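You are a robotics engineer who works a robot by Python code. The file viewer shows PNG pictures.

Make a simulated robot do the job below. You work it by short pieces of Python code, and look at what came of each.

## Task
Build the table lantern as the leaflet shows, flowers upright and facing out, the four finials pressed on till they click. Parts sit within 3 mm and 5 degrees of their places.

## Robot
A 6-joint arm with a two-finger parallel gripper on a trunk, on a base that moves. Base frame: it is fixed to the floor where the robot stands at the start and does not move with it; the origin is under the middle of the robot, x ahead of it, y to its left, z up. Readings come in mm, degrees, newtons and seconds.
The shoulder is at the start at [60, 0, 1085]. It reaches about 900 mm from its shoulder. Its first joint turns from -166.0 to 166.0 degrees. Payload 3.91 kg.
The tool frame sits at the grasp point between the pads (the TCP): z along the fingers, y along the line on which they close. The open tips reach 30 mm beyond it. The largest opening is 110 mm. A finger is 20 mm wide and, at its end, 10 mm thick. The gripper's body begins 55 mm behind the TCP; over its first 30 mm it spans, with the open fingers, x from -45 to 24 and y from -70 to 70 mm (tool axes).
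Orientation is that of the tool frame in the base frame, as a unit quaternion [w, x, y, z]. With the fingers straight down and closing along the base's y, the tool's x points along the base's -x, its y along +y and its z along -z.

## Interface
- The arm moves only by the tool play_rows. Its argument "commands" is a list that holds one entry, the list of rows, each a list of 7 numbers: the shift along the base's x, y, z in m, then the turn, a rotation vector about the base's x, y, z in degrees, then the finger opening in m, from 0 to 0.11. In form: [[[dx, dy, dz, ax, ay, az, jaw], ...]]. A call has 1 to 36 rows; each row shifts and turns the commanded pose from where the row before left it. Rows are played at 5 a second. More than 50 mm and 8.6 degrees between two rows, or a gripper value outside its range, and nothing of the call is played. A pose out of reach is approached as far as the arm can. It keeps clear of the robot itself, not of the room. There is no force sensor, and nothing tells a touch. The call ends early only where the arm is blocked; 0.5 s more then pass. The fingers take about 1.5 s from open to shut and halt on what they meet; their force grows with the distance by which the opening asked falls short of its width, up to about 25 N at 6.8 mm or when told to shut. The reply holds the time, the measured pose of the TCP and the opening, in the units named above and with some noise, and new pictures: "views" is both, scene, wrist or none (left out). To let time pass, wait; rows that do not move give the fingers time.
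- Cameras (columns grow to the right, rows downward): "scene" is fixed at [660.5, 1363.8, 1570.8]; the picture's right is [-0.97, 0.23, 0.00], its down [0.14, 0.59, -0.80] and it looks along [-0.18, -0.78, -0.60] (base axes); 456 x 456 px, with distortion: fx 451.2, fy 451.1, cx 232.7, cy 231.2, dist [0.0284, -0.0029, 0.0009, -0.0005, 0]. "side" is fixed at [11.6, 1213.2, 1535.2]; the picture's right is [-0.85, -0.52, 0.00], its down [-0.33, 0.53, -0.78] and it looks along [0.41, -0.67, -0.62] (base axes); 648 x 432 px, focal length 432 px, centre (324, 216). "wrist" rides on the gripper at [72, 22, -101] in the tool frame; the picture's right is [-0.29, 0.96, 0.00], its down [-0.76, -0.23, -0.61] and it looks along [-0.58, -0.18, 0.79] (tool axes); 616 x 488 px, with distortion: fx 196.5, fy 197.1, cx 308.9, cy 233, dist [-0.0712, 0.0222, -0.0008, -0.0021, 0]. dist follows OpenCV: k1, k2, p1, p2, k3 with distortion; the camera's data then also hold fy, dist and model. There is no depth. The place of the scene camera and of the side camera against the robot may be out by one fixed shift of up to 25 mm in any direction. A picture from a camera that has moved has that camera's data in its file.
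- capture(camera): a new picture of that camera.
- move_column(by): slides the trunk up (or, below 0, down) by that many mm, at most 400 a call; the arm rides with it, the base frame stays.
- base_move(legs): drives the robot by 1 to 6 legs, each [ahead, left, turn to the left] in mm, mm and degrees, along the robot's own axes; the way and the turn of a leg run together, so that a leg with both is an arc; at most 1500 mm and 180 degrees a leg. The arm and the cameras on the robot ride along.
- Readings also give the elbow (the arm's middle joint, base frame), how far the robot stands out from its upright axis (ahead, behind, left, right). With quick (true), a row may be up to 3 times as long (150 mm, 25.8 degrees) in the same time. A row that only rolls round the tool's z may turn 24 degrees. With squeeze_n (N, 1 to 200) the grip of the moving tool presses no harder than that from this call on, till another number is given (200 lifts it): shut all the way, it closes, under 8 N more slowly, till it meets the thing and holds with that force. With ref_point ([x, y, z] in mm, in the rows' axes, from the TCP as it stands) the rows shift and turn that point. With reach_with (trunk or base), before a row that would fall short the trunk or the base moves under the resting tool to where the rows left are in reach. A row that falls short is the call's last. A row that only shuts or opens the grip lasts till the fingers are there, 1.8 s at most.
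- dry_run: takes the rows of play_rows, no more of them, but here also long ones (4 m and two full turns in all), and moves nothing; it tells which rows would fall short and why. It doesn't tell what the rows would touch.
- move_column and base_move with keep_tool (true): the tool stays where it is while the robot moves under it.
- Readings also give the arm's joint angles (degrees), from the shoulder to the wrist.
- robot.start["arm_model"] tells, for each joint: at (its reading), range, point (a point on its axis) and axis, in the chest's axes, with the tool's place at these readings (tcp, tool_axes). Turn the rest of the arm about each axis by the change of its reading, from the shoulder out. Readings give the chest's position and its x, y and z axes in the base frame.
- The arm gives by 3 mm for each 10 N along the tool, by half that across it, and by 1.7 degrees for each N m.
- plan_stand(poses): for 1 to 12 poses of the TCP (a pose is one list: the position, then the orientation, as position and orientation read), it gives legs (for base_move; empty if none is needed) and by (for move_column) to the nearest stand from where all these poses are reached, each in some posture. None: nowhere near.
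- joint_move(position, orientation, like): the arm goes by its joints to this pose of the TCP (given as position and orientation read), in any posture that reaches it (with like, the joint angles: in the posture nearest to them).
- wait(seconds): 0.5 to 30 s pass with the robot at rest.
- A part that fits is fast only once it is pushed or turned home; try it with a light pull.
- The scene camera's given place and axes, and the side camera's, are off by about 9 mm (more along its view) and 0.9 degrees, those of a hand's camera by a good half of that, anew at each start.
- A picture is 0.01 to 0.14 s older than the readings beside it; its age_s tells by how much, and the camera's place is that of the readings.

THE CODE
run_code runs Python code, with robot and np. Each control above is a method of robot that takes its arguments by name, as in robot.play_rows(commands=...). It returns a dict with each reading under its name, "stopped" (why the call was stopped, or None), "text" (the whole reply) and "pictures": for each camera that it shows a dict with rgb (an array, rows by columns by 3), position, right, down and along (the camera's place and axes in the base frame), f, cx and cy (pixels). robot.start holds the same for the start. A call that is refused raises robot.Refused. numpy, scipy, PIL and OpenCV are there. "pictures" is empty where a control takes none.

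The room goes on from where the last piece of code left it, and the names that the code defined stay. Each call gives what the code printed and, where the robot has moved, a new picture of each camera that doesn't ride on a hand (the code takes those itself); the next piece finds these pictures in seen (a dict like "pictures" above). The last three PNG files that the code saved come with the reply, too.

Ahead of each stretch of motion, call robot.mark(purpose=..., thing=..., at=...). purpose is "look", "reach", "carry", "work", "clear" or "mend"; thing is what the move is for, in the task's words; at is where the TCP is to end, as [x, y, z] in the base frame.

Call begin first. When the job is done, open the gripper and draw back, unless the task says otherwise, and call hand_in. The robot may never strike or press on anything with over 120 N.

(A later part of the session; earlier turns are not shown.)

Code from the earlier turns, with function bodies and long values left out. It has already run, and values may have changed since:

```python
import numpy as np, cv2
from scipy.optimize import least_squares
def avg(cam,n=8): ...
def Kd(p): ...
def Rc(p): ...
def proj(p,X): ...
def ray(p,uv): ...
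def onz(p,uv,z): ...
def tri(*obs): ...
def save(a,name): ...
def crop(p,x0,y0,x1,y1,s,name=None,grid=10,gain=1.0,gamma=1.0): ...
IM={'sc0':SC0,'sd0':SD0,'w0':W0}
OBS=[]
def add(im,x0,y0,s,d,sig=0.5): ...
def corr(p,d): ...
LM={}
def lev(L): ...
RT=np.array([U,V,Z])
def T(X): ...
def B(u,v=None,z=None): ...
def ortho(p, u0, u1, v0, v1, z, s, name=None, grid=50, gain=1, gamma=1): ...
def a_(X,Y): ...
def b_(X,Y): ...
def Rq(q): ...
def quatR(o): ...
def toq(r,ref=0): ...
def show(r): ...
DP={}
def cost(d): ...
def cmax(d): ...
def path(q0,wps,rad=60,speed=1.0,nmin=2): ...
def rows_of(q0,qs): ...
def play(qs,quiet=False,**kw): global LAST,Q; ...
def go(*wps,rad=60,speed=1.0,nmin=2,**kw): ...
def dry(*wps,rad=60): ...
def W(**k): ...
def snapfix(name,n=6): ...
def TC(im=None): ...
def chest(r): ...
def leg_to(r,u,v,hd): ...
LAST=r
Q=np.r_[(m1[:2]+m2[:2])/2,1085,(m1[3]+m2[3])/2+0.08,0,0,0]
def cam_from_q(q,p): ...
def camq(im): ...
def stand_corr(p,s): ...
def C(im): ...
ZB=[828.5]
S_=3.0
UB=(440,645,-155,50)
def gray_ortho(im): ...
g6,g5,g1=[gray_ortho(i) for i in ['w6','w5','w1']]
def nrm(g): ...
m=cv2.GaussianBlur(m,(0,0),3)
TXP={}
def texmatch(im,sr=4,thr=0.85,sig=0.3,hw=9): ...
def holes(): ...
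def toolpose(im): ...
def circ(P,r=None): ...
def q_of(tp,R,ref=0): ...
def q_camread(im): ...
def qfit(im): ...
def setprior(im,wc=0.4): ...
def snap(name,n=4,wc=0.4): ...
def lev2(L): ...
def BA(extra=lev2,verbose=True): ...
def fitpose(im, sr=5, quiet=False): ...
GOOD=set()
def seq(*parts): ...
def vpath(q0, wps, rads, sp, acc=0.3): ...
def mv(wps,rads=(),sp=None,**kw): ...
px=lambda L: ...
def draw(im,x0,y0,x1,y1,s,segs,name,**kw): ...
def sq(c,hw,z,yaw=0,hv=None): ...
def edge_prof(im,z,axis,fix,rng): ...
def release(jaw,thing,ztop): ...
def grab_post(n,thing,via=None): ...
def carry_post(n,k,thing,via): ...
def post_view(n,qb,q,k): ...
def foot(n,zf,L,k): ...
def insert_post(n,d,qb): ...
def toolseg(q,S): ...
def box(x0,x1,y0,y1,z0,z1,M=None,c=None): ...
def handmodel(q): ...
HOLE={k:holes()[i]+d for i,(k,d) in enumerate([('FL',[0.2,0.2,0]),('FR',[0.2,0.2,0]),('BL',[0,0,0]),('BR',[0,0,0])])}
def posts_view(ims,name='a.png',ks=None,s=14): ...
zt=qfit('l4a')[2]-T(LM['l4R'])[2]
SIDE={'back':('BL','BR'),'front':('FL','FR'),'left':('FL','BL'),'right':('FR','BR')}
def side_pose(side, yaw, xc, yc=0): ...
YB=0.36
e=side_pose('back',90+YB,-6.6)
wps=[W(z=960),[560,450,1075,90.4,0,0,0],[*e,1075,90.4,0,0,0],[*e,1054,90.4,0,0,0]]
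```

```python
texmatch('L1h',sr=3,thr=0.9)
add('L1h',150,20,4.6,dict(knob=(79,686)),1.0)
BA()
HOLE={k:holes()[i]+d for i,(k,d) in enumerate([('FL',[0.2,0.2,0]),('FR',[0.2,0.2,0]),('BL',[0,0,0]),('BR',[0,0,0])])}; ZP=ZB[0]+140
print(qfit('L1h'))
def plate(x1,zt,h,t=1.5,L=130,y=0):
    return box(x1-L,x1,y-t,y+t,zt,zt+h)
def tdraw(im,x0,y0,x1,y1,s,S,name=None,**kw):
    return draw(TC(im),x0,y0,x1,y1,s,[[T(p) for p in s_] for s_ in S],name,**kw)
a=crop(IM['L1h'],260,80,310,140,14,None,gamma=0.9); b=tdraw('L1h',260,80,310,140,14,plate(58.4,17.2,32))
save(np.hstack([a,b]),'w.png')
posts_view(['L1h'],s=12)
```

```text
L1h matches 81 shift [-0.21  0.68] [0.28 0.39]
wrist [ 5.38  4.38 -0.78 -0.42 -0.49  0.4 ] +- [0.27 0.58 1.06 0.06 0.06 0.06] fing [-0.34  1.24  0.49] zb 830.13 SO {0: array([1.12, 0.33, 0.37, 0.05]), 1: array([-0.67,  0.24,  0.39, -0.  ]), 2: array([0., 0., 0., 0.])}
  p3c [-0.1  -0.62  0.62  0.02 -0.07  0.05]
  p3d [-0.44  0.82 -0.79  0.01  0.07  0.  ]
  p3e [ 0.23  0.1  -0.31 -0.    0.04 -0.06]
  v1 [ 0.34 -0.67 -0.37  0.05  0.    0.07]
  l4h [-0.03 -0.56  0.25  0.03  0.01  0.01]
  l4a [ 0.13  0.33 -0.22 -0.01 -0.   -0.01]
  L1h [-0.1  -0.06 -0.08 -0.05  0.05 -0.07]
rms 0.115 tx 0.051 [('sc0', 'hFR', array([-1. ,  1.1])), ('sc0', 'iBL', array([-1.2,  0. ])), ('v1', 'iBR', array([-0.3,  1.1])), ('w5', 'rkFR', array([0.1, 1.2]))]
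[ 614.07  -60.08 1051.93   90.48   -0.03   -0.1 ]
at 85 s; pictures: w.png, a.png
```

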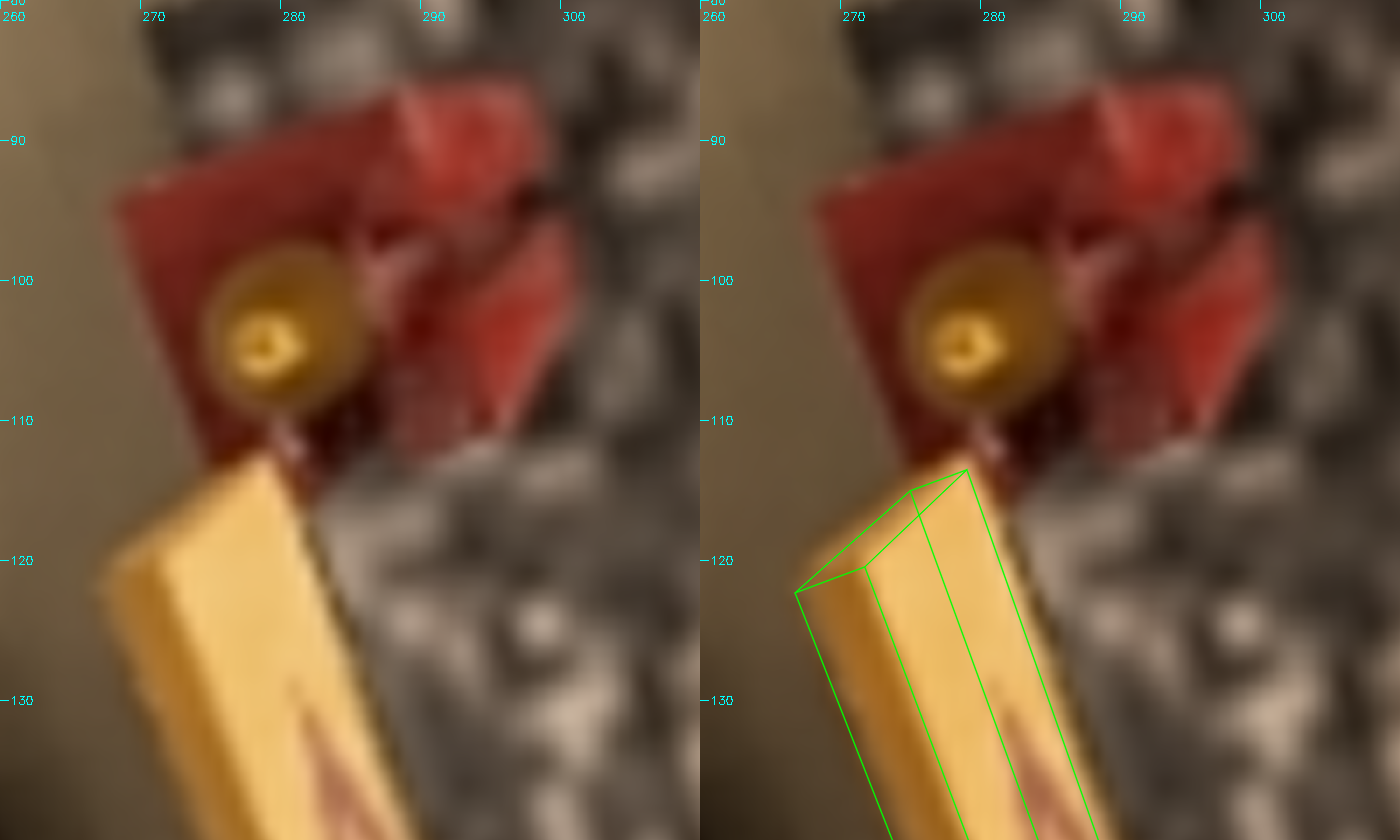

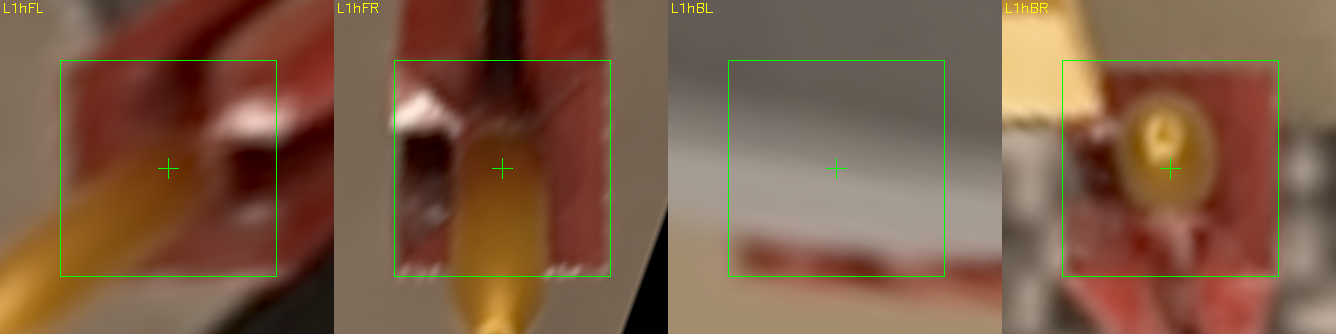

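```python
TOP={'FL':[0,-0.3],'FR':[0.1,0],'BL':[-0.2,-0.5],'BR':[-0.4,0.2]}
def side_pose(side,yaw,xc,yc=0):
    a,b=[HOLE[k][:2]+TOP[k] for k in SIDE[side]]; c=(a+b)/2; R=RT@Rq([0,0,0,yaw,0,0]); return c-(R@[xc,yc,0])[:2]
def side_err(q,side,xc,zb,yc=0):
    # how far the part's bottom edge is from the middle between the posts
    a,b=[HOLE[k][:2]+TOP[k] for k in SIDE[side]]; P=q[:3]+RT@Rq(q)@[xc,yc,zb]
    dy=(YB-q[3]+45)%90-45
    return np.r_[(a+b)/2-P[:2],P[2],dy]
q=qfit('L1h'); e=side_err(q,'back',-6.1,49); print(e)
mv([W(du=e[0],dv=e[1],dz=-6,dyaw=e[3]),W(du=e[0],dv=e[1],z=1026,dyaw=e[3])],[3],[0.1,0.2])
snap('L1i'); q=fitpose('L1i'); e=side_err(q,'back',-6.1,49); print(e)
crop(IM['L1i'],250,80,320,150,12,'w.png')
```

```text
[  -1.25    0.79 1002.94   -0.12]
n 5 cmd [ 612.   -58.8 1026.    90.3    0.     0.     0. ] err [-0.13  0.91 -3.2  -0.33  0.18 -0.14] gap 1.8 J [49.1, 47.9, 0.0, 69.6, 0.0, 62.3, -139.5] trunk 5.0 stop None
L1i n 84 rms 0.127 fit [ 611.45  -58.43 1025.21   89.97   -0.17   -0.22] -cmd [-0.53  0.42 -0.79 -0.32 -0.17 -0.22]
[  1.21  -0.98 976.23   0.39]
at 86 s; pictures: scene, side, w.png
```

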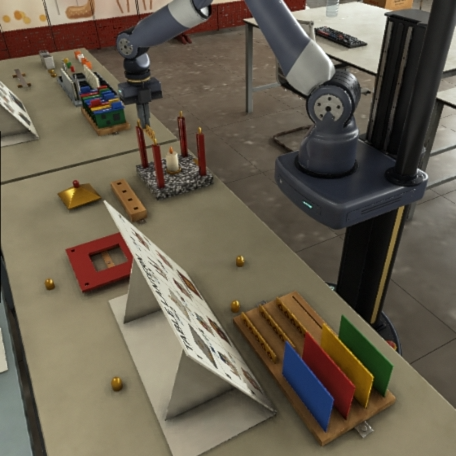

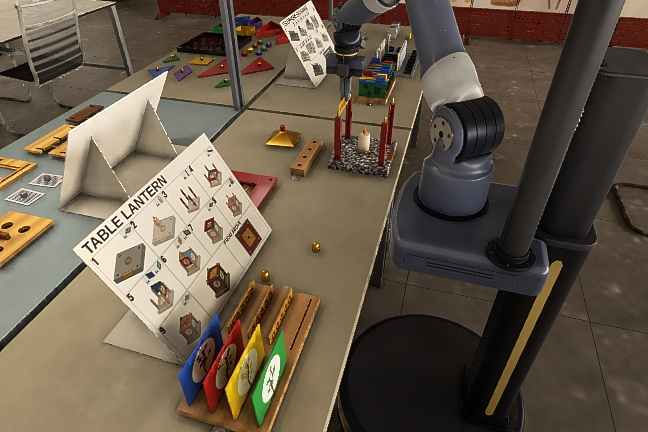

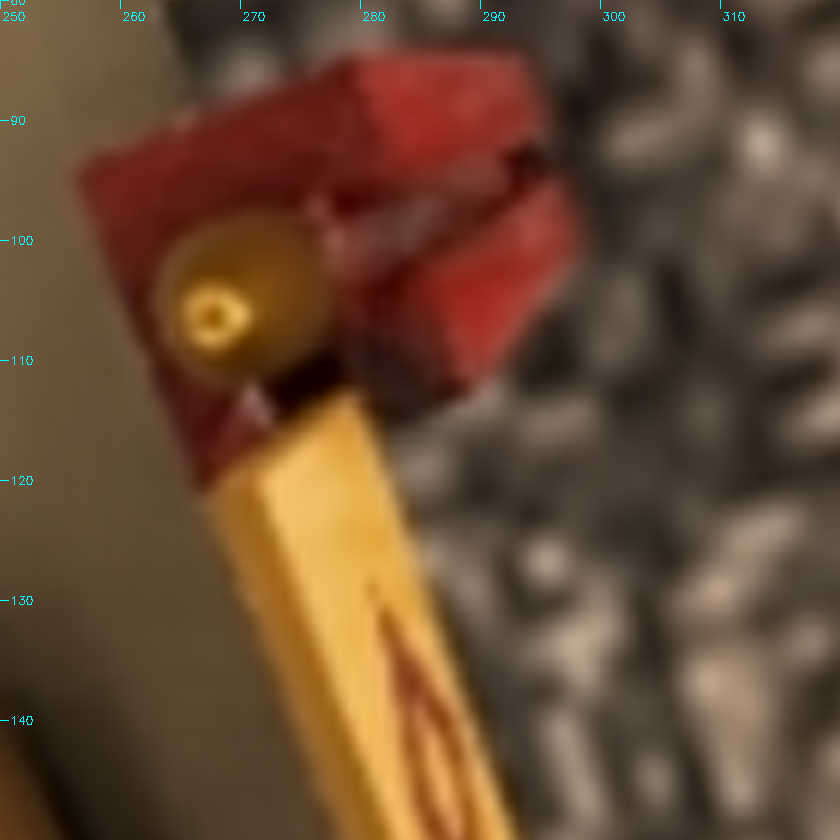

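```python
def hp(g):
    g=g.astype(np.float32); return g-cv2.GaussianBlur(g,(0,0),5*S_)
def lg(g): return np.log(np.maximum(g,0)+25)
REFG=g6*(1-m)+g5*m*(g6[40:200,40:180].mean()/g5[40:200,40:180].mean()) if np.ndim(m)==2 else None
print(REFG is None)
if REFG is None:
    mm=np.zeros_like(g6); mm[:215,170:]=1; mm=cv2.GaussianBlur(mm,(0,0),3); REFG=g6*(1-mm)+g5*mm
REFH=hp(lg(REFG))
def texmatch(im,sr=4,thr=0.9,sig=0.3,hw=8,quiet=True):
    OBS[:]=[o for o in OBS if not(o[0]==im and o[1][:2]=='tx')]
    p=C(im); rgb=ortho(p,*UB,ZB[0],S_,grid=0).astype(np.float32); g=rgb.mean(2); h=int(hw*S_); s=int(sr*S_); n=0
    sat=(rgb.max(2)-rgb.min(2))/(rgb.max(2)+20); bad=((sat>0.42)|(g<1)).astype(np.uint8)
    sd_=np.sqrt(np.maximum(cv2.GaussianBlur(g*g,(0,0),5)-cv2.GaussianBlur(g,(0,0),5)**2,0)); 
    mmpp=np.linalg.norm(p['position']-B(543,-54,829))/196
    if mmpp<1.6: g=cv2.GaussianBlur(g,(0,0),S_*0.5*np.sqrt(1.7**2-mmpp**2))
    g=cv2.copyMakeBorder(hp(lg(g)),40,40,40,40,cv2.BORDER_CONSTANT); bad=cv2.copyMakeBorder(bad,40,40,40,40,cv2.BORDER_CONSTANT)
    for k,(u,v) in TXP.items():
        y=int(round((UB[1]-u)*S_)); x=int(round((UB[3]-v)*S_))
        t=REFH[y-h:y+h+1,x-h:x+h+1]; a=g[y+40-h-s:y+40+h+s+1,x+40-h-s:x+40+h+s+1]
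        if bad[y+36-h:y+45+h,x+36-h:x+45+h].mean()>0.02: continue
        c=cv2.matchTemplate(a,t.astype(np.float32),cv2.TM_CCOEFF_NORMED); iy,ix=np.unravel_index(c.argmax(),c.shape)
        if c.max()<thr or min(iy,ix)==0 or max(iy,ix)==2*s: continue
        yy,xx=np.mgrid[-1:2,-1:2]; A_=np.c_[np.ones(9),xx.ravel(),yy.ravel(),xx.ravel()**2,(xx*yy).ravel(),yy.ravel()**2]
        k_=np.linalg.lstsq(A_,c[iy-1:iy+2,ix-1:ix+2].ravel(),rcond=None)[0]; d=-np.linalg.solve([[2*k_[3],k_[4]],[k_[4],2*k_[5]]],k_[1:3])
        if np.abs(d).max()>1.5: continue
        X=B(u-(iy-s+d[1])/S_,v-(ix-s+d[0])/S_,ZB[0]); OBS.append((im,k,proj(p,X)[0],sig)); n+=1
        if k not in LM: LM[k]=B(u,v,ZB[0])
    if not quiet: print(im,n)
    return n
BAIMS=['w6','w5','w1','w0','w7','w8','w9b','p4a','p4c','p2c','p1c','p3c','p2a','p3e','p1a','v1','L1h','L1i']
print([texmatch(i,sr=3,sig=0.12) for i in BAIMS])
out=BA()
print({i:np.sqrt(np.mean([o[2]**2 for o in out if o[0]==i and o[1][:2]=='tx'])).round(3) for i in BAIMS})
print(qfit('L1h'),qfit('L1i'))
def fitpose(im,sr=5,quiet=False,keep=False):
    for it in range(2):
        texmatch(im,sr=sr if it==0 else 3,sig=0.12)
        ob=[o for o in OBS if o[0]==im and o[1] in LM and (o[1][:2]=='tx' or o[1] in GOOD)]
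        if len(ob)<4: print(im,'too few',len(ob)); break
        X=np.array([LM[o[1]] for o in ob]); uv=np.array([o[2] for o in ob]); sg=np.array([0.08 if o[1][:2]=='tx' else o[3] for o in ob])[:,None]
        DP.pop(im,None); p0=C(im)
        fn=lambda d:np.r_[((proj(corr(p0,d),X)-uv)/sg).ravel(),d/np.array([1,1,1,.1,.1,.1])]
        s=least_squares(fn,np.zeros(6),loss='soft_l1',f_scale=2); s=least_squares(fn,s.x,loss='cauchy',f_scale=1.5)
        DP[im]=s.x
    q=qfit(im)
    if not keep: OBS[:]=[o for o in OBS if not(o[0]==im and o[1][:2]=='tx')]
    if not quiet and len(ob)>=4: print(im,'n',len(ob),'rms',np.sqrt(np.mean((s.fun[:-6]*np.repeat(sg,2))**2)).round(3),'fit',q,'-cmd',q-IM[im]['cmd'][:6])
    return q
fitpose('L1h',keep=True); q=fitpose('L1i',keep=True)
HOLE={k:holes()[i]+d for i,(k,d) in enumerate([('FL',[0.2,0.2,0]),('FR',[0.2,0.2,0]),('BL',[0,0,0]),('BR',[0,0,0])])}; ZP=ZB[0]+140
print(side_err(q,'back',-6.1,49)); posts_view(['L1h','L1i','v1'],s=12)
```

```text
False
[72, 61, 91, 66, 61, 58, 52, 43, 32, 57, 81, 67, 32, 59, 19, 74, 81, 72]
wrist [ 5.42  4.32 -1.19 -0.44 -0.46  0.4 ] +- [0.24 0.57 0.95 0.04 0.05 0.06] fing [-0.31  1.39  0.58] zb 830.51 SO {0: array([1.08, 0.42, 0.32, 0.06]), 1: array([-0.71,  0.3 ,  0.39,  0.01]), 2: array([0., 0., 0., 0.])}
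  p3d [-0.44  0.82 -0.79  0.01  0.07  0.  ]
  p3e [ 0.56 -0.08 -0.41 -0.05  0.01 -0.09]
  v1 [ 0.42 -0.73 -0.3   0.05  0.02  0.07]
  l4h [ 0.02 -0.51  0.29  0.03  0.01  0.01]
  l4a [ 0.19  0.42 -0.17 -0.01 -0.   -0.01]
  L1h [-0.02 -0.43  0.04 -0.17  0.04 -0.07]
  L1i [ 0.46 -0.29 -0.81 -0.21 -0.03  0.08]
rms 0.112 tx 0.046 [('sc0', 'hFR', array([-1. ,  1.1])), ('sc0', 'iBL', array([-1.2,  0. ])), ('v1', 'iBR', array([-0.3,  1.1])), ('w5', 'rkFR', array([0.1, 1.2]))]
{'w6': np.float64(0.021), 'w5': np.float64(0.023), 'w1': np.float64(0.036), 'w0': np.float64(0.035), 'w7': np.float64(0.042), 'w8': np.float64(0.044), 'w9b': np.float64(0.041), 'p4a': np.float64(0.047), 'p4c': np.float64(0.025), 'p2c': np.float64(0.034), 'p1c': np.float64(0.044), 'p3c': np.float64(0.069), 'p2a': np.float64(0.12), 'p3e': np.float64(0.058), 'p1a': np.float64(0.044), 'v1': np.float64(0.032), 'L1h': np.float64(0.048), 'L1i': np.float64(0.044)}
[ 614.    -60.06 1051.76   90.48   -0.14   -0.15] [ 611.85  -57.88 1024.86   89.98   -0.16   -0.13]
L1h n 81 rms 0.046 fit [ 613.8   -60.42 1051.76   90.47   -0.24   -0.2 ] -cmd [ 0.56 -0.79 -2.24  0.07 -0.24 -0.2 ]
L1i n 72 rms 0.04 fit [ 611.64  -58.21 1024.88   89.97   -0.25   -0.18] -cmd [-0.34  0.63 -1.12 -0.31 -0.25 -0.18]
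[  0.94  -0.92 975.91   0.39]
at 86 s; pictures: a.png
```

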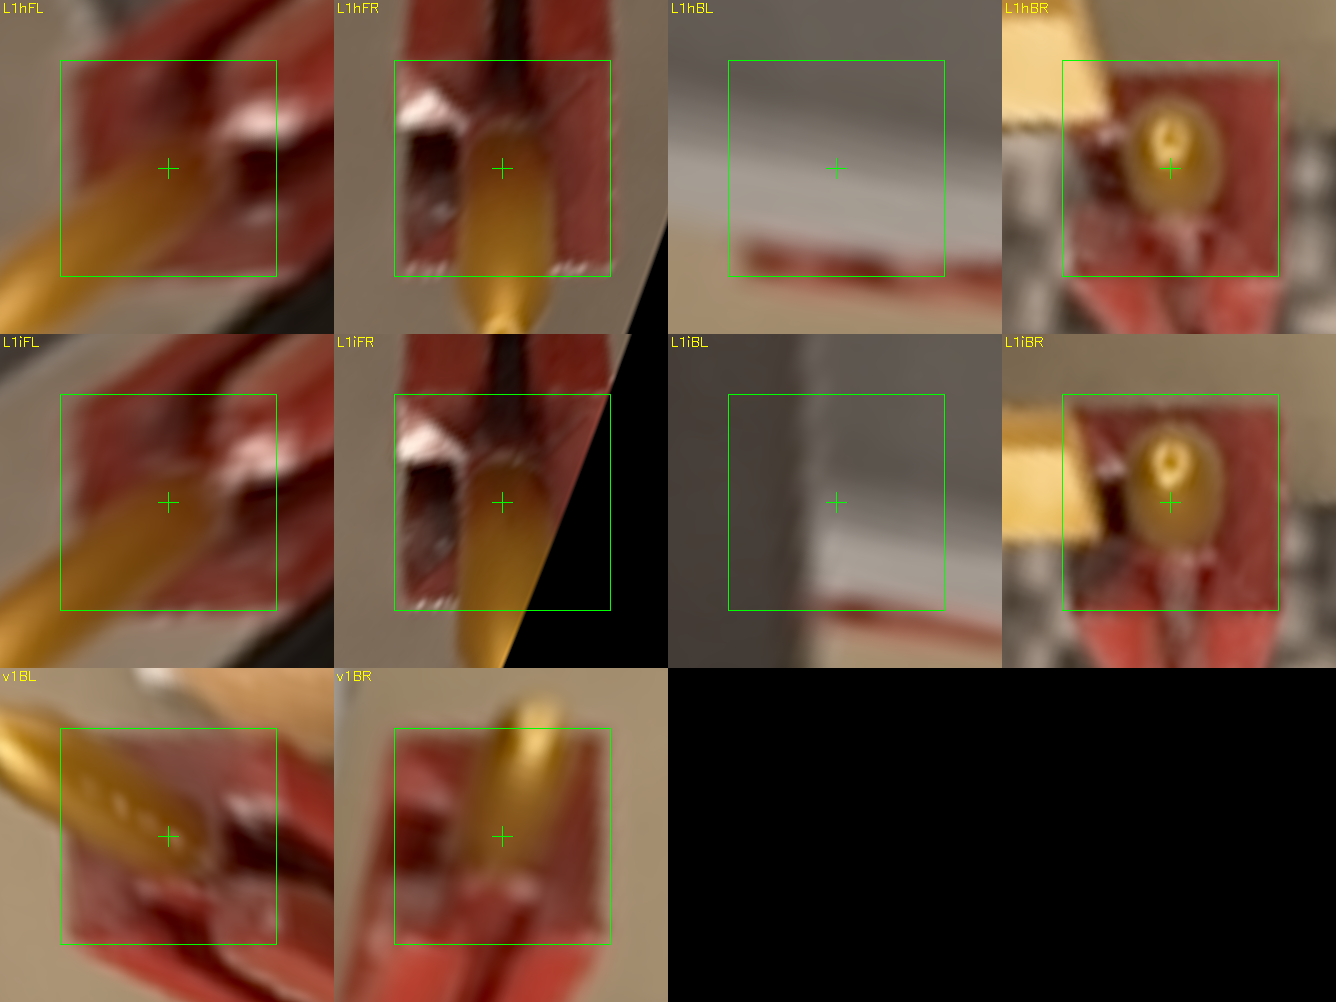

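```python
px=lambda L:[(250+x/12,80+y/12) for x,y in L]
P=onz(TC(),px([(75,177),(357,57),(200,495)]),54.9); print(P, (P[1]+P[2])/2)
for h in (28,30,32,34): print(h,onz(TC(),px([(356,388)]),17.2+h))
print(onz(TC(),px([(205,503),(258,478)]),17.2))
def tortho(im,x0,x1,y0,y1,z,s,gamma=0.8,S=()):
    # view in the tool frame: up = +x (camera side), right = +y
    xs=x1-np.arange(int((x1-x0)*s))/s; ys=y0+np.arange(int((y1-y0)*s))/s; yy,xx=np.meshgrid(ys,xs)
    uv=proj(TC(),np.c_[xx.ravel(),yy.ravel(),np.full(xx.size,z)]).astype(np.float32)
    o=cv2.remap(IM[im]['rgb'].astype(np.float32),uv[:,0].reshape(xx.shape),uv[:,1].reshape(xx.shape),cv2.INTER_CUBIC)
    o=np.ascontiguousarray((255*np.clip(o/255,0,1)**gamma).astype(np.uint8))
    for x in range(int(np.ceil(x0/5))*5,int(x1),5):
        cv2.putText(o,str(x),(2,int((x1-x)*s)+4),0,.4,(0,255,255))
        for y in range(int(np.ceil(y0/5))*5,int(y1),5): cv2.circle(o,(int((y-y0)*s),int((x1-x)*s)),1,(0,255,255),-1)
    for y in range(int(np.ceil(y0/5))*5,int(y1),5): cv2.putText(o,str(y),(int((y-y0)*s)-6,12),0,.4,(0,255,255))
    for s_ in S: cv2.polylines(o,[np.round(np.array([[(p[1]-y0)*s,(x1-p[0])*s] for p in s_])*16).astype(np.int32)],False,(0,255,0),1,cv2.LINE_AA,4)
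    return o
save(tortho('L1i',45,82,-18,18,54.9,20,S=[[(40,-1.5),(58.9,-1.5),(58.9,1.5),(40,1.5)]]),'w.png')
```

```text
[[73.5  -9.7  54.9 ]
 [73.8   7.65 54.9 ]
 [56.36 -9.71 54.9 ]] [65.08 -1.03 54.9 ]
28 [[59.31  2.95 45.2 ]]
30 [[59.2   2.63 47.2 ]]
32 [[59.09  2.32 49.2 ]]
34 [[58.97  2.01 51.2 ]]
[[58.69 -1.14 17.2 ]
 [58.89  1.61 17.2 ]]
at 86 s; pictures: w.png
```

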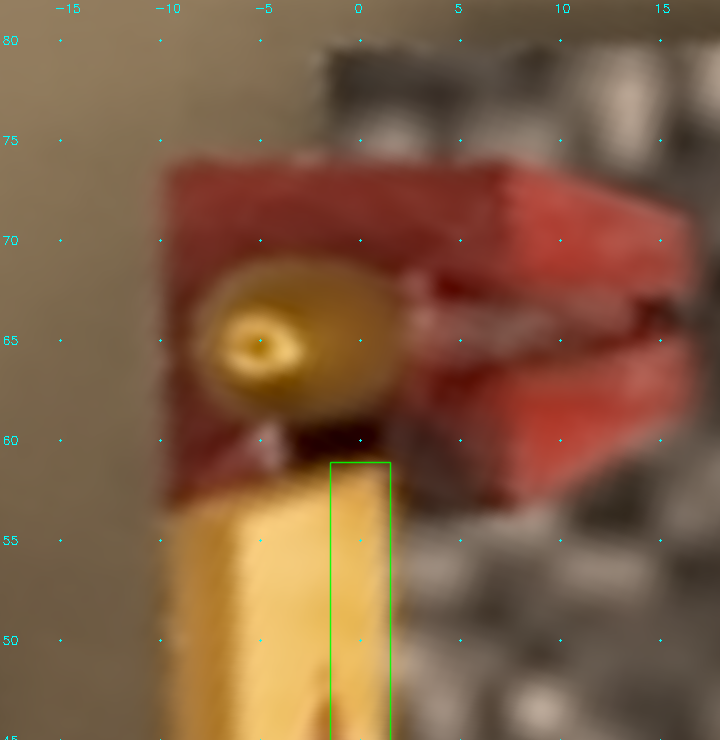

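```python
robot.mark(purpose='carry',thing='lattice for the back',at=B(Q[0],Q[1],885).tolist())
qs=[W(du=0.8,dv=-0.8,dyaw=0.25),W(du=0.8,dv=-0.8,dyaw=0.25,dz=-2)]+[W(du=0.8,dv=-0.8,dyaw=0.25,dz=-d) for d in (6,12,18,22)]
play(qs)
snap('L1j',wc=0); q=fitpose('L1j'); print(side_err(q,'back',-6.1,52))
a=tortho('L1j',40,82,-22,22,q[2]-970,15); b=tortho('L1j',40,82,-22,22,17.2,15,S=[[(40,-1.3),(58.9,-1.3),(58.9,1.7),(40,1.7)]]); save(np.hstack([a,b]),'w.png')
```

```text
n 6 cmd [ 612.8  -59.6 1004.    90.5    0.     0.     0. ] err [ 0.22 -0.97 -2.1  -0.17 -0.07 -0.09] gap 1.8 J [49.3, 50.1, 0.0, 69.9, 0.0, 59.9, -140.1] trunk 5.0 stop None
L1j n 73 rms 0.049 fit [ 611.8   -59.64 1003.08   90.48   -0.29   -0.15] -cmd [-0.98  0.01 -0.92 -0.06 -0.29 -0.15]
[  0.85   0.46 951.11  -0.12]
at 88 s; pictures: scene, side, w.png
```

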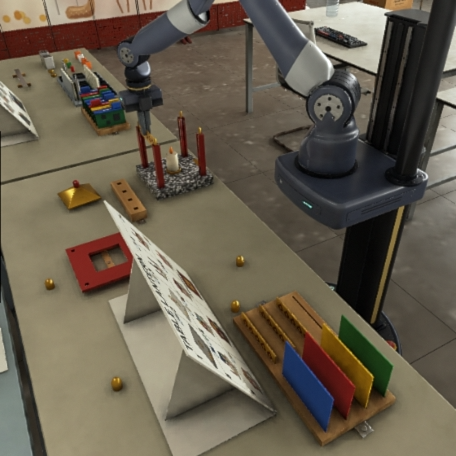

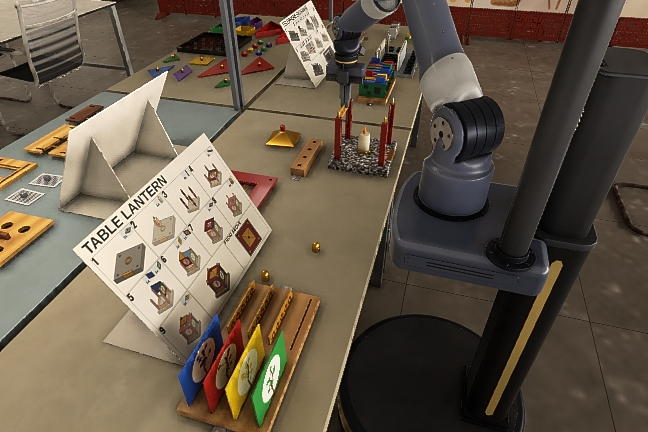

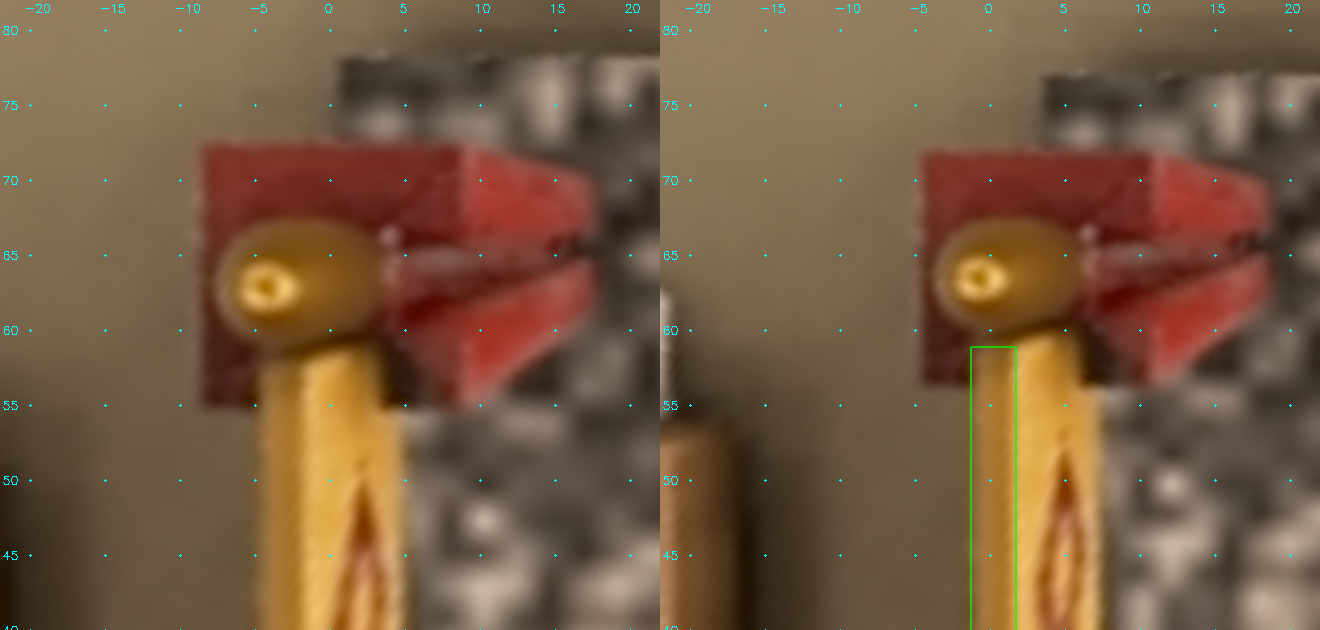

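```python
mv([W(du=0.4,dv=0.3,z=900),W(du=0.4,dv=0.3,z=884)],[1],[0.4,0.12])
snap('L1k',wc=0); q=fitpose('L1k'); snapfix('L1',3)
a=crop(IM['L1k'],150,40,430,260,3.5,None); save(a,'w.png')
a=crop(IM['scL1'],110,80,230,210,6,None,gamma=.8); b=crop(IM['sdL1'],300,60,420,190,6,None,gamma=.8); save(np.hstack([a,b]),'a.png')
```

```text
n 10 cmd [613.2 -59.3 884.   90.5   0.    0.    0. ] err [-0.2  -2.1  -3.3  -0.17  0.02 -0.16] gap 1.8 J [49.3, 62.9, 0.0, 69.9, 0.1, 47.0, -140.1] trunk 5.0 stop None
L1k n 40 rms 0.148 fit [612.99 -59.5  881.92  90.44  -0.13  -0.14] -cmd [-0.19 -0.16 -2.08 -0.1  -0.13 -0.14]
at 90 s; pictures: scene, side, w.png, a.png
```

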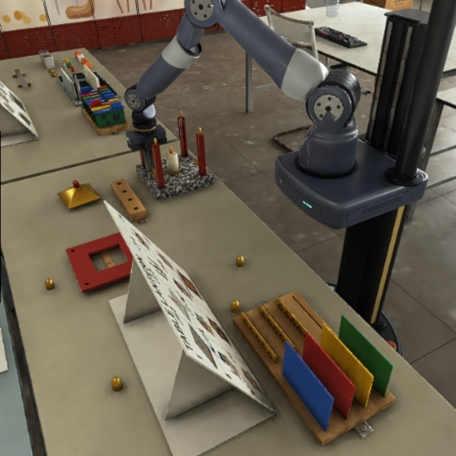

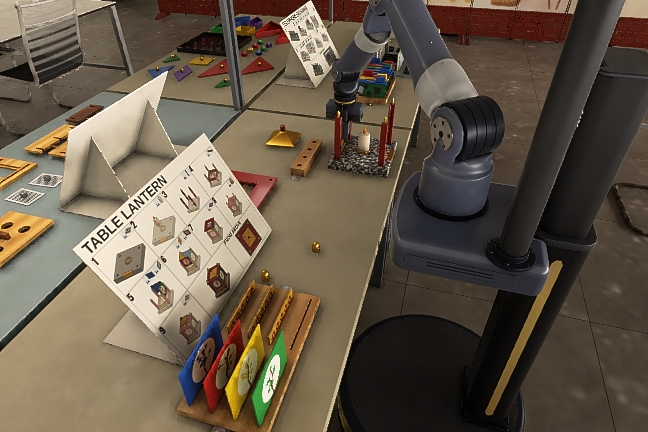

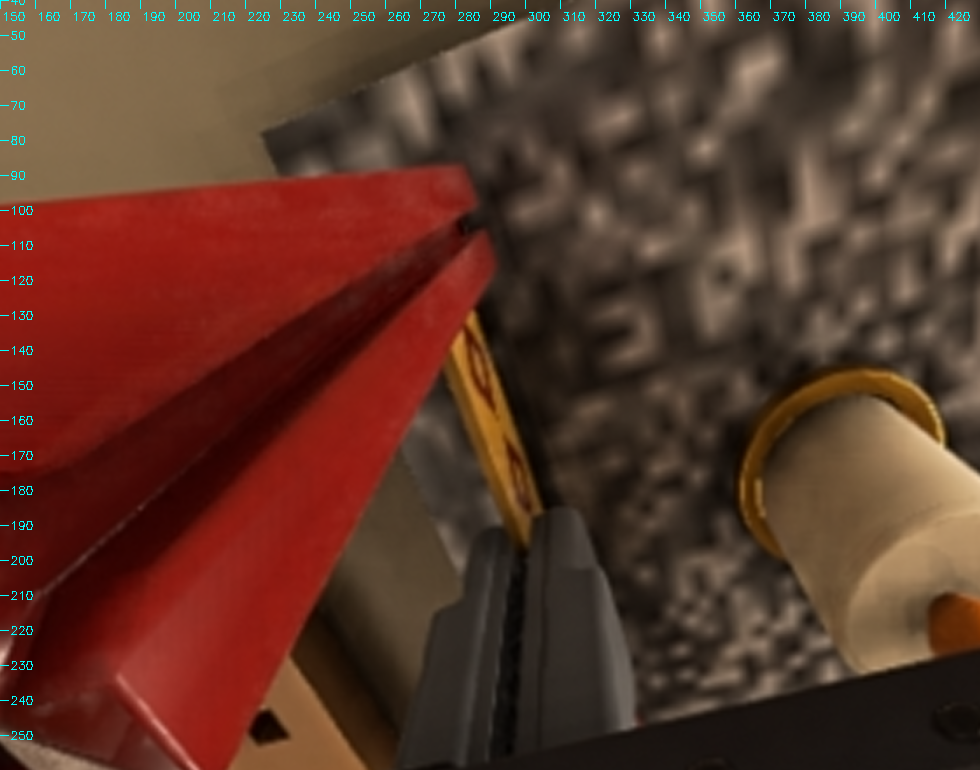

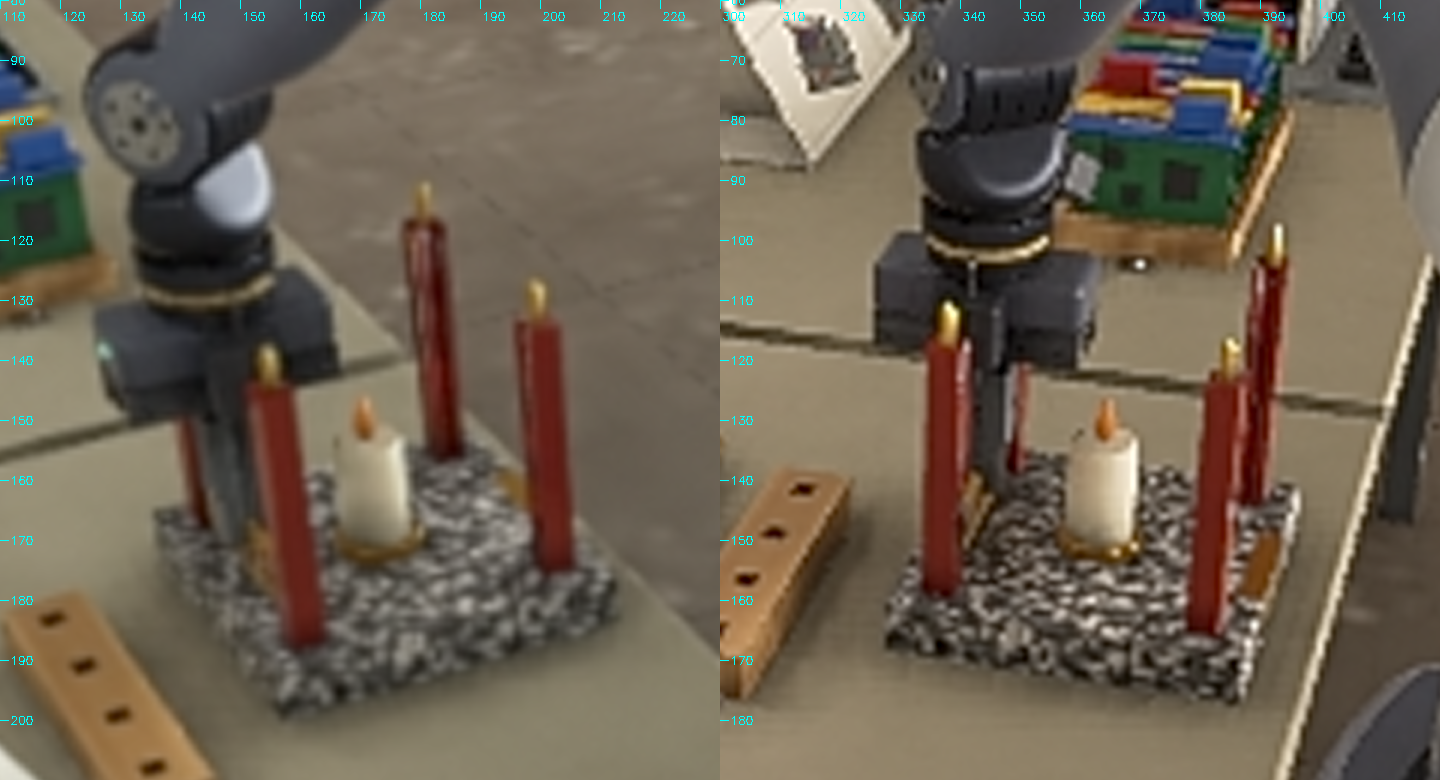

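```python
mv([W(z=879)],[],[0.08])
snap('L1l',wc=0); q=fitpose('L1l')
a=crop(IM['L1k'],250,90,340,210,6,None);b=crop(IM['L1l'],250,90,340,210,6,None); save(np.hstack([a,b]),'w.png')
```

```text
n 2 cmd [613.2 -59.3 879.   90.5   0.    0.    0. ] err [-0.31 -1.76  0.4  -0.1   0.18 -0.14] gap 1.8 J [49.2, 63.1, 0.0, 69.9, 0.0, 46.8, -140.0] trunk 5.0 stop None
L1l n 39 rms 0.099 fit [612.75 -59.46 880.99  90.4   -0.01  -0.24] -cmd [-0.43 -0.11  1.99 -0.14 -0.01 -0.24]
at 91 s; pictures: scene, side, w.png
```

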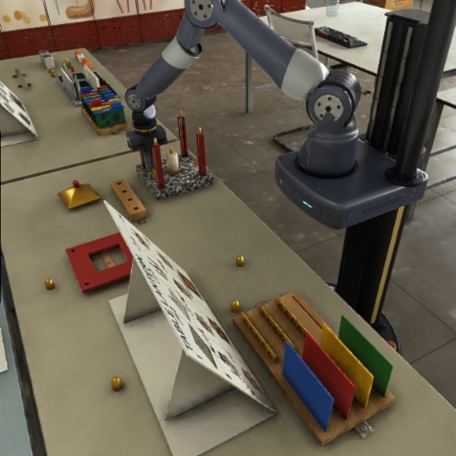

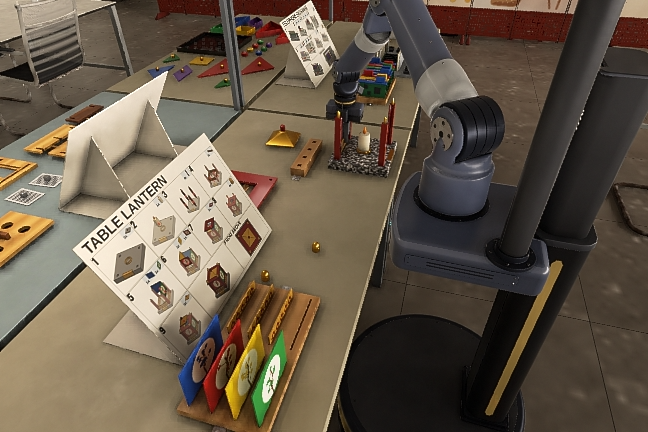

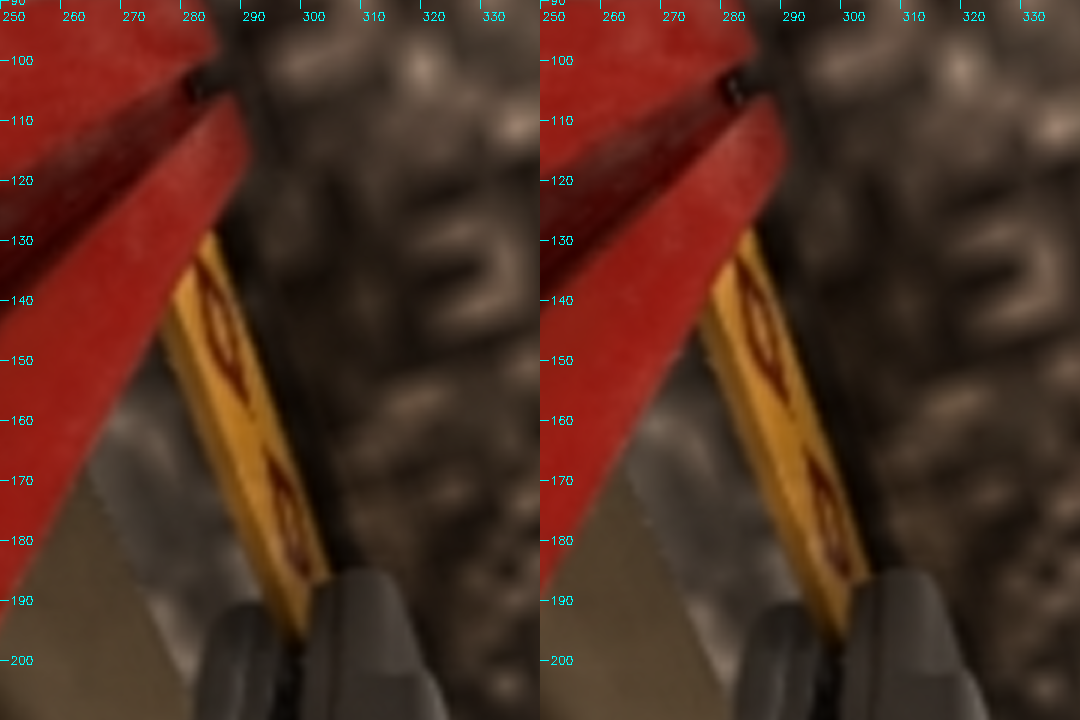

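```python
def grab_lattice(n,thing,yaw=90.9,zup=1045):
    l=T(LM[f'l{n}R']); sgn=1 if yaw>0 else -1
    tgt=[l[0]-0.6+1.0,l[1]+65-6.5*sgn,858,yaw,0,0,20]
    robot.mark(purpose='reach',thing=thing,at=B(tgt[:3]).tolist())
    mv([W(z=zup+25),[560,330,zup+15,(Q[3]+yaw)/2 if abs(Q[3]-yaw)>5 else yaw,0,0,20],[tgt[0],tgt[1],1000,yaw,0,0,20],tgt],[(28,50),150,(90,80)],[0.7,1,1,0.4])
    snap(f'l{n}a',wc=0); print(qfit(f'l{n}a'))
    zt=qfit(f'l{n}a')[2]-837.3
    save(tortho(f'l{n}a',10,75,-22,22,zt,12,S=[[(10,-1.5),(58.5,-1.5),(58.5,1.5),(10,1.5)]]),'w.png'); return zt
release(20,'back lattice',1040)
zt=grab_lattice(3,'second lattice'); print(zt)
```

```text
n 30 cmd [561.8 643.1 858.   90.9   0.    0.   20. ] err [-0.42 -1.08 -2.6  -0.46  0.25 -0.05] gap 19.8 J [-45.2, 56.1, 0.0, 95.9, -0.5, 28.0, -45.2] trunk 5.0 stop None
[561.34 643.04 855.51  90.39   0.26  -0.1 ]
18.213220318654635
at 99 s; pictures: scene, side, w.png
```

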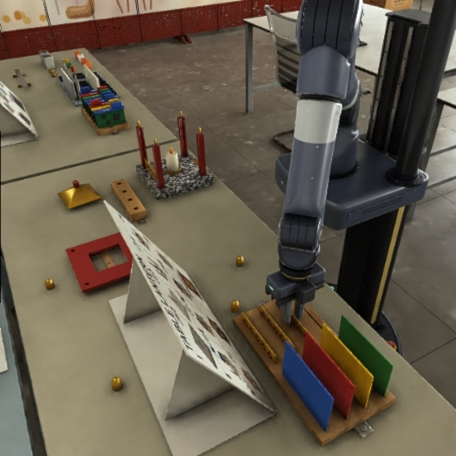

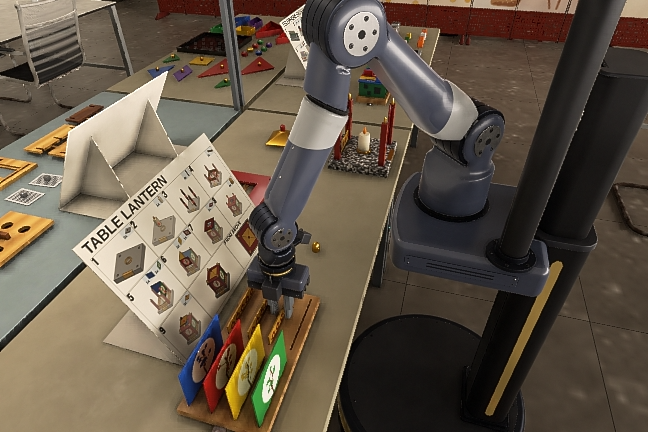

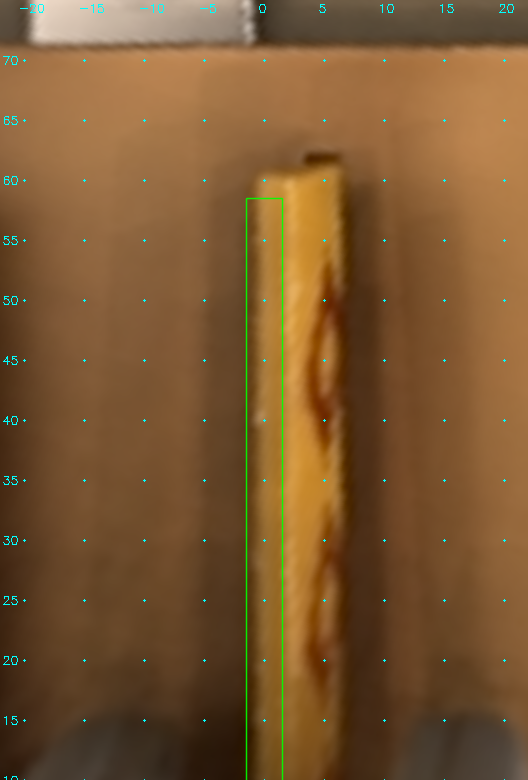

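```python
ZP=970.0
def carry_plate(tag,thing,side,yaw,x1,zb,zlift=None,mid=None):
    play([W(jaw=0)],squeeze_n=25,quiet=True); print('gap',LAST['finger_gap'])
    e=side_pose(side,yaw+YB,x1-65); zh=1000+zb+2
    robot.mark(purpose='carry',thing=thing,at=B(e[0],e[1],zh).tolist())
    y1=yaw+YB; ym=Q[3]+(y1-Q[3])*0.3
    wps=[W(z=zlift or Q[2]+100),mid or [560,450,zh+20,ym,0,0,0],[*e,zh+20,y1,0,0,0],[*e,zh,y1,0,0,0]]
    mv(wps,[(70,80),100,(60,17)],[0.3,1,1,0.25])
    snap(tag+'h'); q=fitpose(tag+'h'); print('err',side_err(q,side,x1-65,zb)); return q
def plate_view(im,q,x1,zt,zb):
    a=tortho(im,42,84,-18,18,q[2]-ZP,13,S=[[(40,-1.5),(x1,-1.5),(x1,1.5),(40,1.5)],[(x1+5+i*9,j*9) for i,j in [(-1,-1),(-1,1),(1,1),(1,-1),(-1,-1)]]])
    b=tortho(im,42,84,-18,18,zt,13,S=[[(40,-1.5),(x1,-1.5),(x1,1.5),(40,1.5)]])
    c=tortho(im,42,84,-18,18,zb,13,S=[[(40,-1.5),(x1,-1.5),(x1,1.5),(40,1.5)]])
    save(np.hstack([a,b,c]),'w.png')
x1=60.4; zb=zt+33.5
q=carry_plate('L2','lattice for the front','front',90,x1,zb); plate_view('L2h',q,x1,zt,zb)
```

```text
gap 2.1
n 26 cmd [ 473.3  -58.2 1053.7   90.4    0.     0.     0. ] err [ 0.08  1.01 -2.41  0.08  0.09 -0.07] gap 1.9 J [62.5, 35.4, 0.0, 86.3, 0.1, 58.1, -153.4] trunk 5.0 stop None
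L2h n 33 rms 0.056 fit [ 473.42  -57.47 1052.74   90.53   -0.05    0.12] -cmd [ 0.07  0.72 -0.98  0.17 -0.05  0.12]
err [   0.06   -0.77 1001.03   -0.17]
at 106 s; pictures: scene, side, w.png
```

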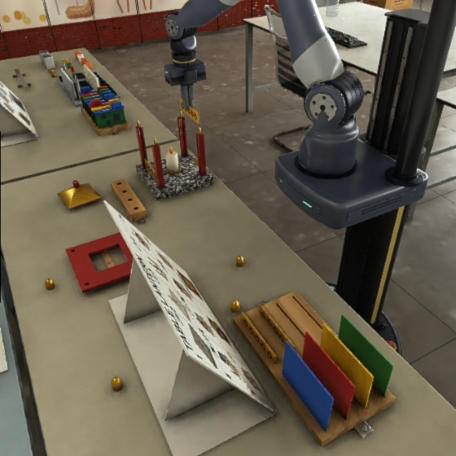

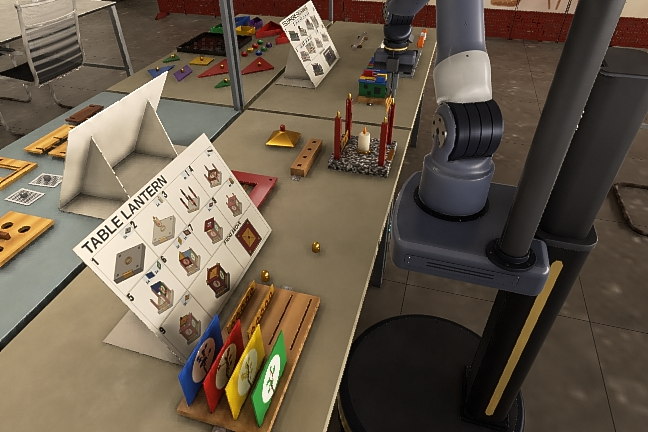

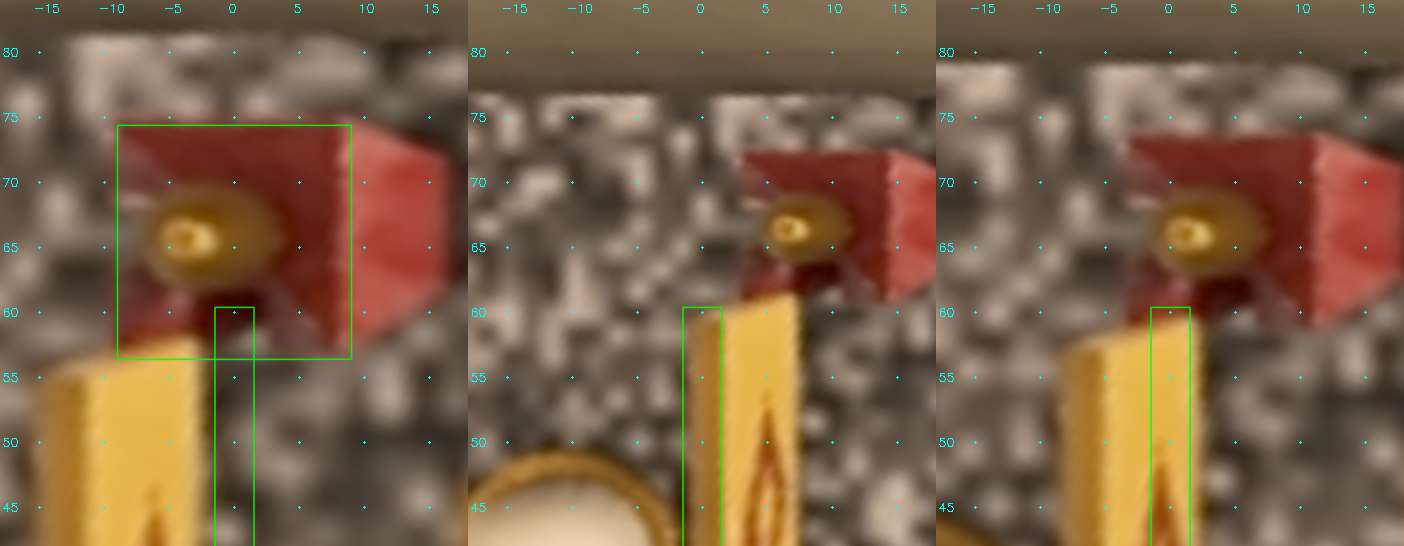

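```python
def to_mouth(tag,side,x1,zt,zb,yc=0.6,bias=(0,0)):
    q=qfit(tag+'h'); e=side_err(q,side,x1-65,zb,yc); e[:2]+=bias; dz=974.5-e[2]
    mv([W(du=.6*e[0],dv=.6*e[1],dz=-6,dyaw=.6*e[3]),W(du=.6*e[0],dv=.6*e[1],dz=dz,dyaw=.6*e[3])],[3],[0.1,0.2],quiet=True)
    snap(tag+'i'); q=fitpose(tag+'i'); e=side_err(q,side,x1-65,zb,yc); e[:2]+=bias; print('at mouth',e); return q,e
def enter(tag,side,x1,zt,zb,e,yc=0.6):
    k=dict(du=.7*e[0],dv=.7*e[1],dyaw=.7*e[3]); d0=e[2]-ZP
    z0=qfit(tag+'i')[2]-Q[2]
    play([W(dz=-d,**k) for d in (max(d0-3.5,0),d0-1,d0+3,d0+8,d0+14,d0+18)],quiet=True)
    snap(tag+'j',wc=0); q=fitpose(tag+'j'); e=side_err(q,side,x1-65,zb,yc); print('entered',e,'give',q[2]-Q[2]-z0)
    plate_view(tag+'j',q,x1,zt,zb); return q,e
x1=60.1
q,e=to_mouth('L2','front',x1,zt,zb,bias=(0.2,0))
if np.abs(e[:2]).max()<1.6: q,e=enter('L2','front',x1,zt,zb,e)
else: plate_view('L2i',q,x1,zt,zb)
```

```text
L2i n 31 rms 0.068 fit [ 474.12  -57.12 1025.7    90.04   -0.15    0.09] -cmd [ 0.26  1.71 -1.48 -0.22 -0.15  0.09]
at mouth [  0.09  -1.5  974.     0.32]
L2j n 30 rms 0.067 fit [ 473.87  -59.44 1004.05   90.54   -0.09    0.1 ] -cmd [-0.05  0.44 -1.13  0.06 -0.09  0.1 ]
entered [  0.18   0.88 952.35  -0.18] give 0.3515588070298463
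at 108 s; pictures: scene, side, w.png
```

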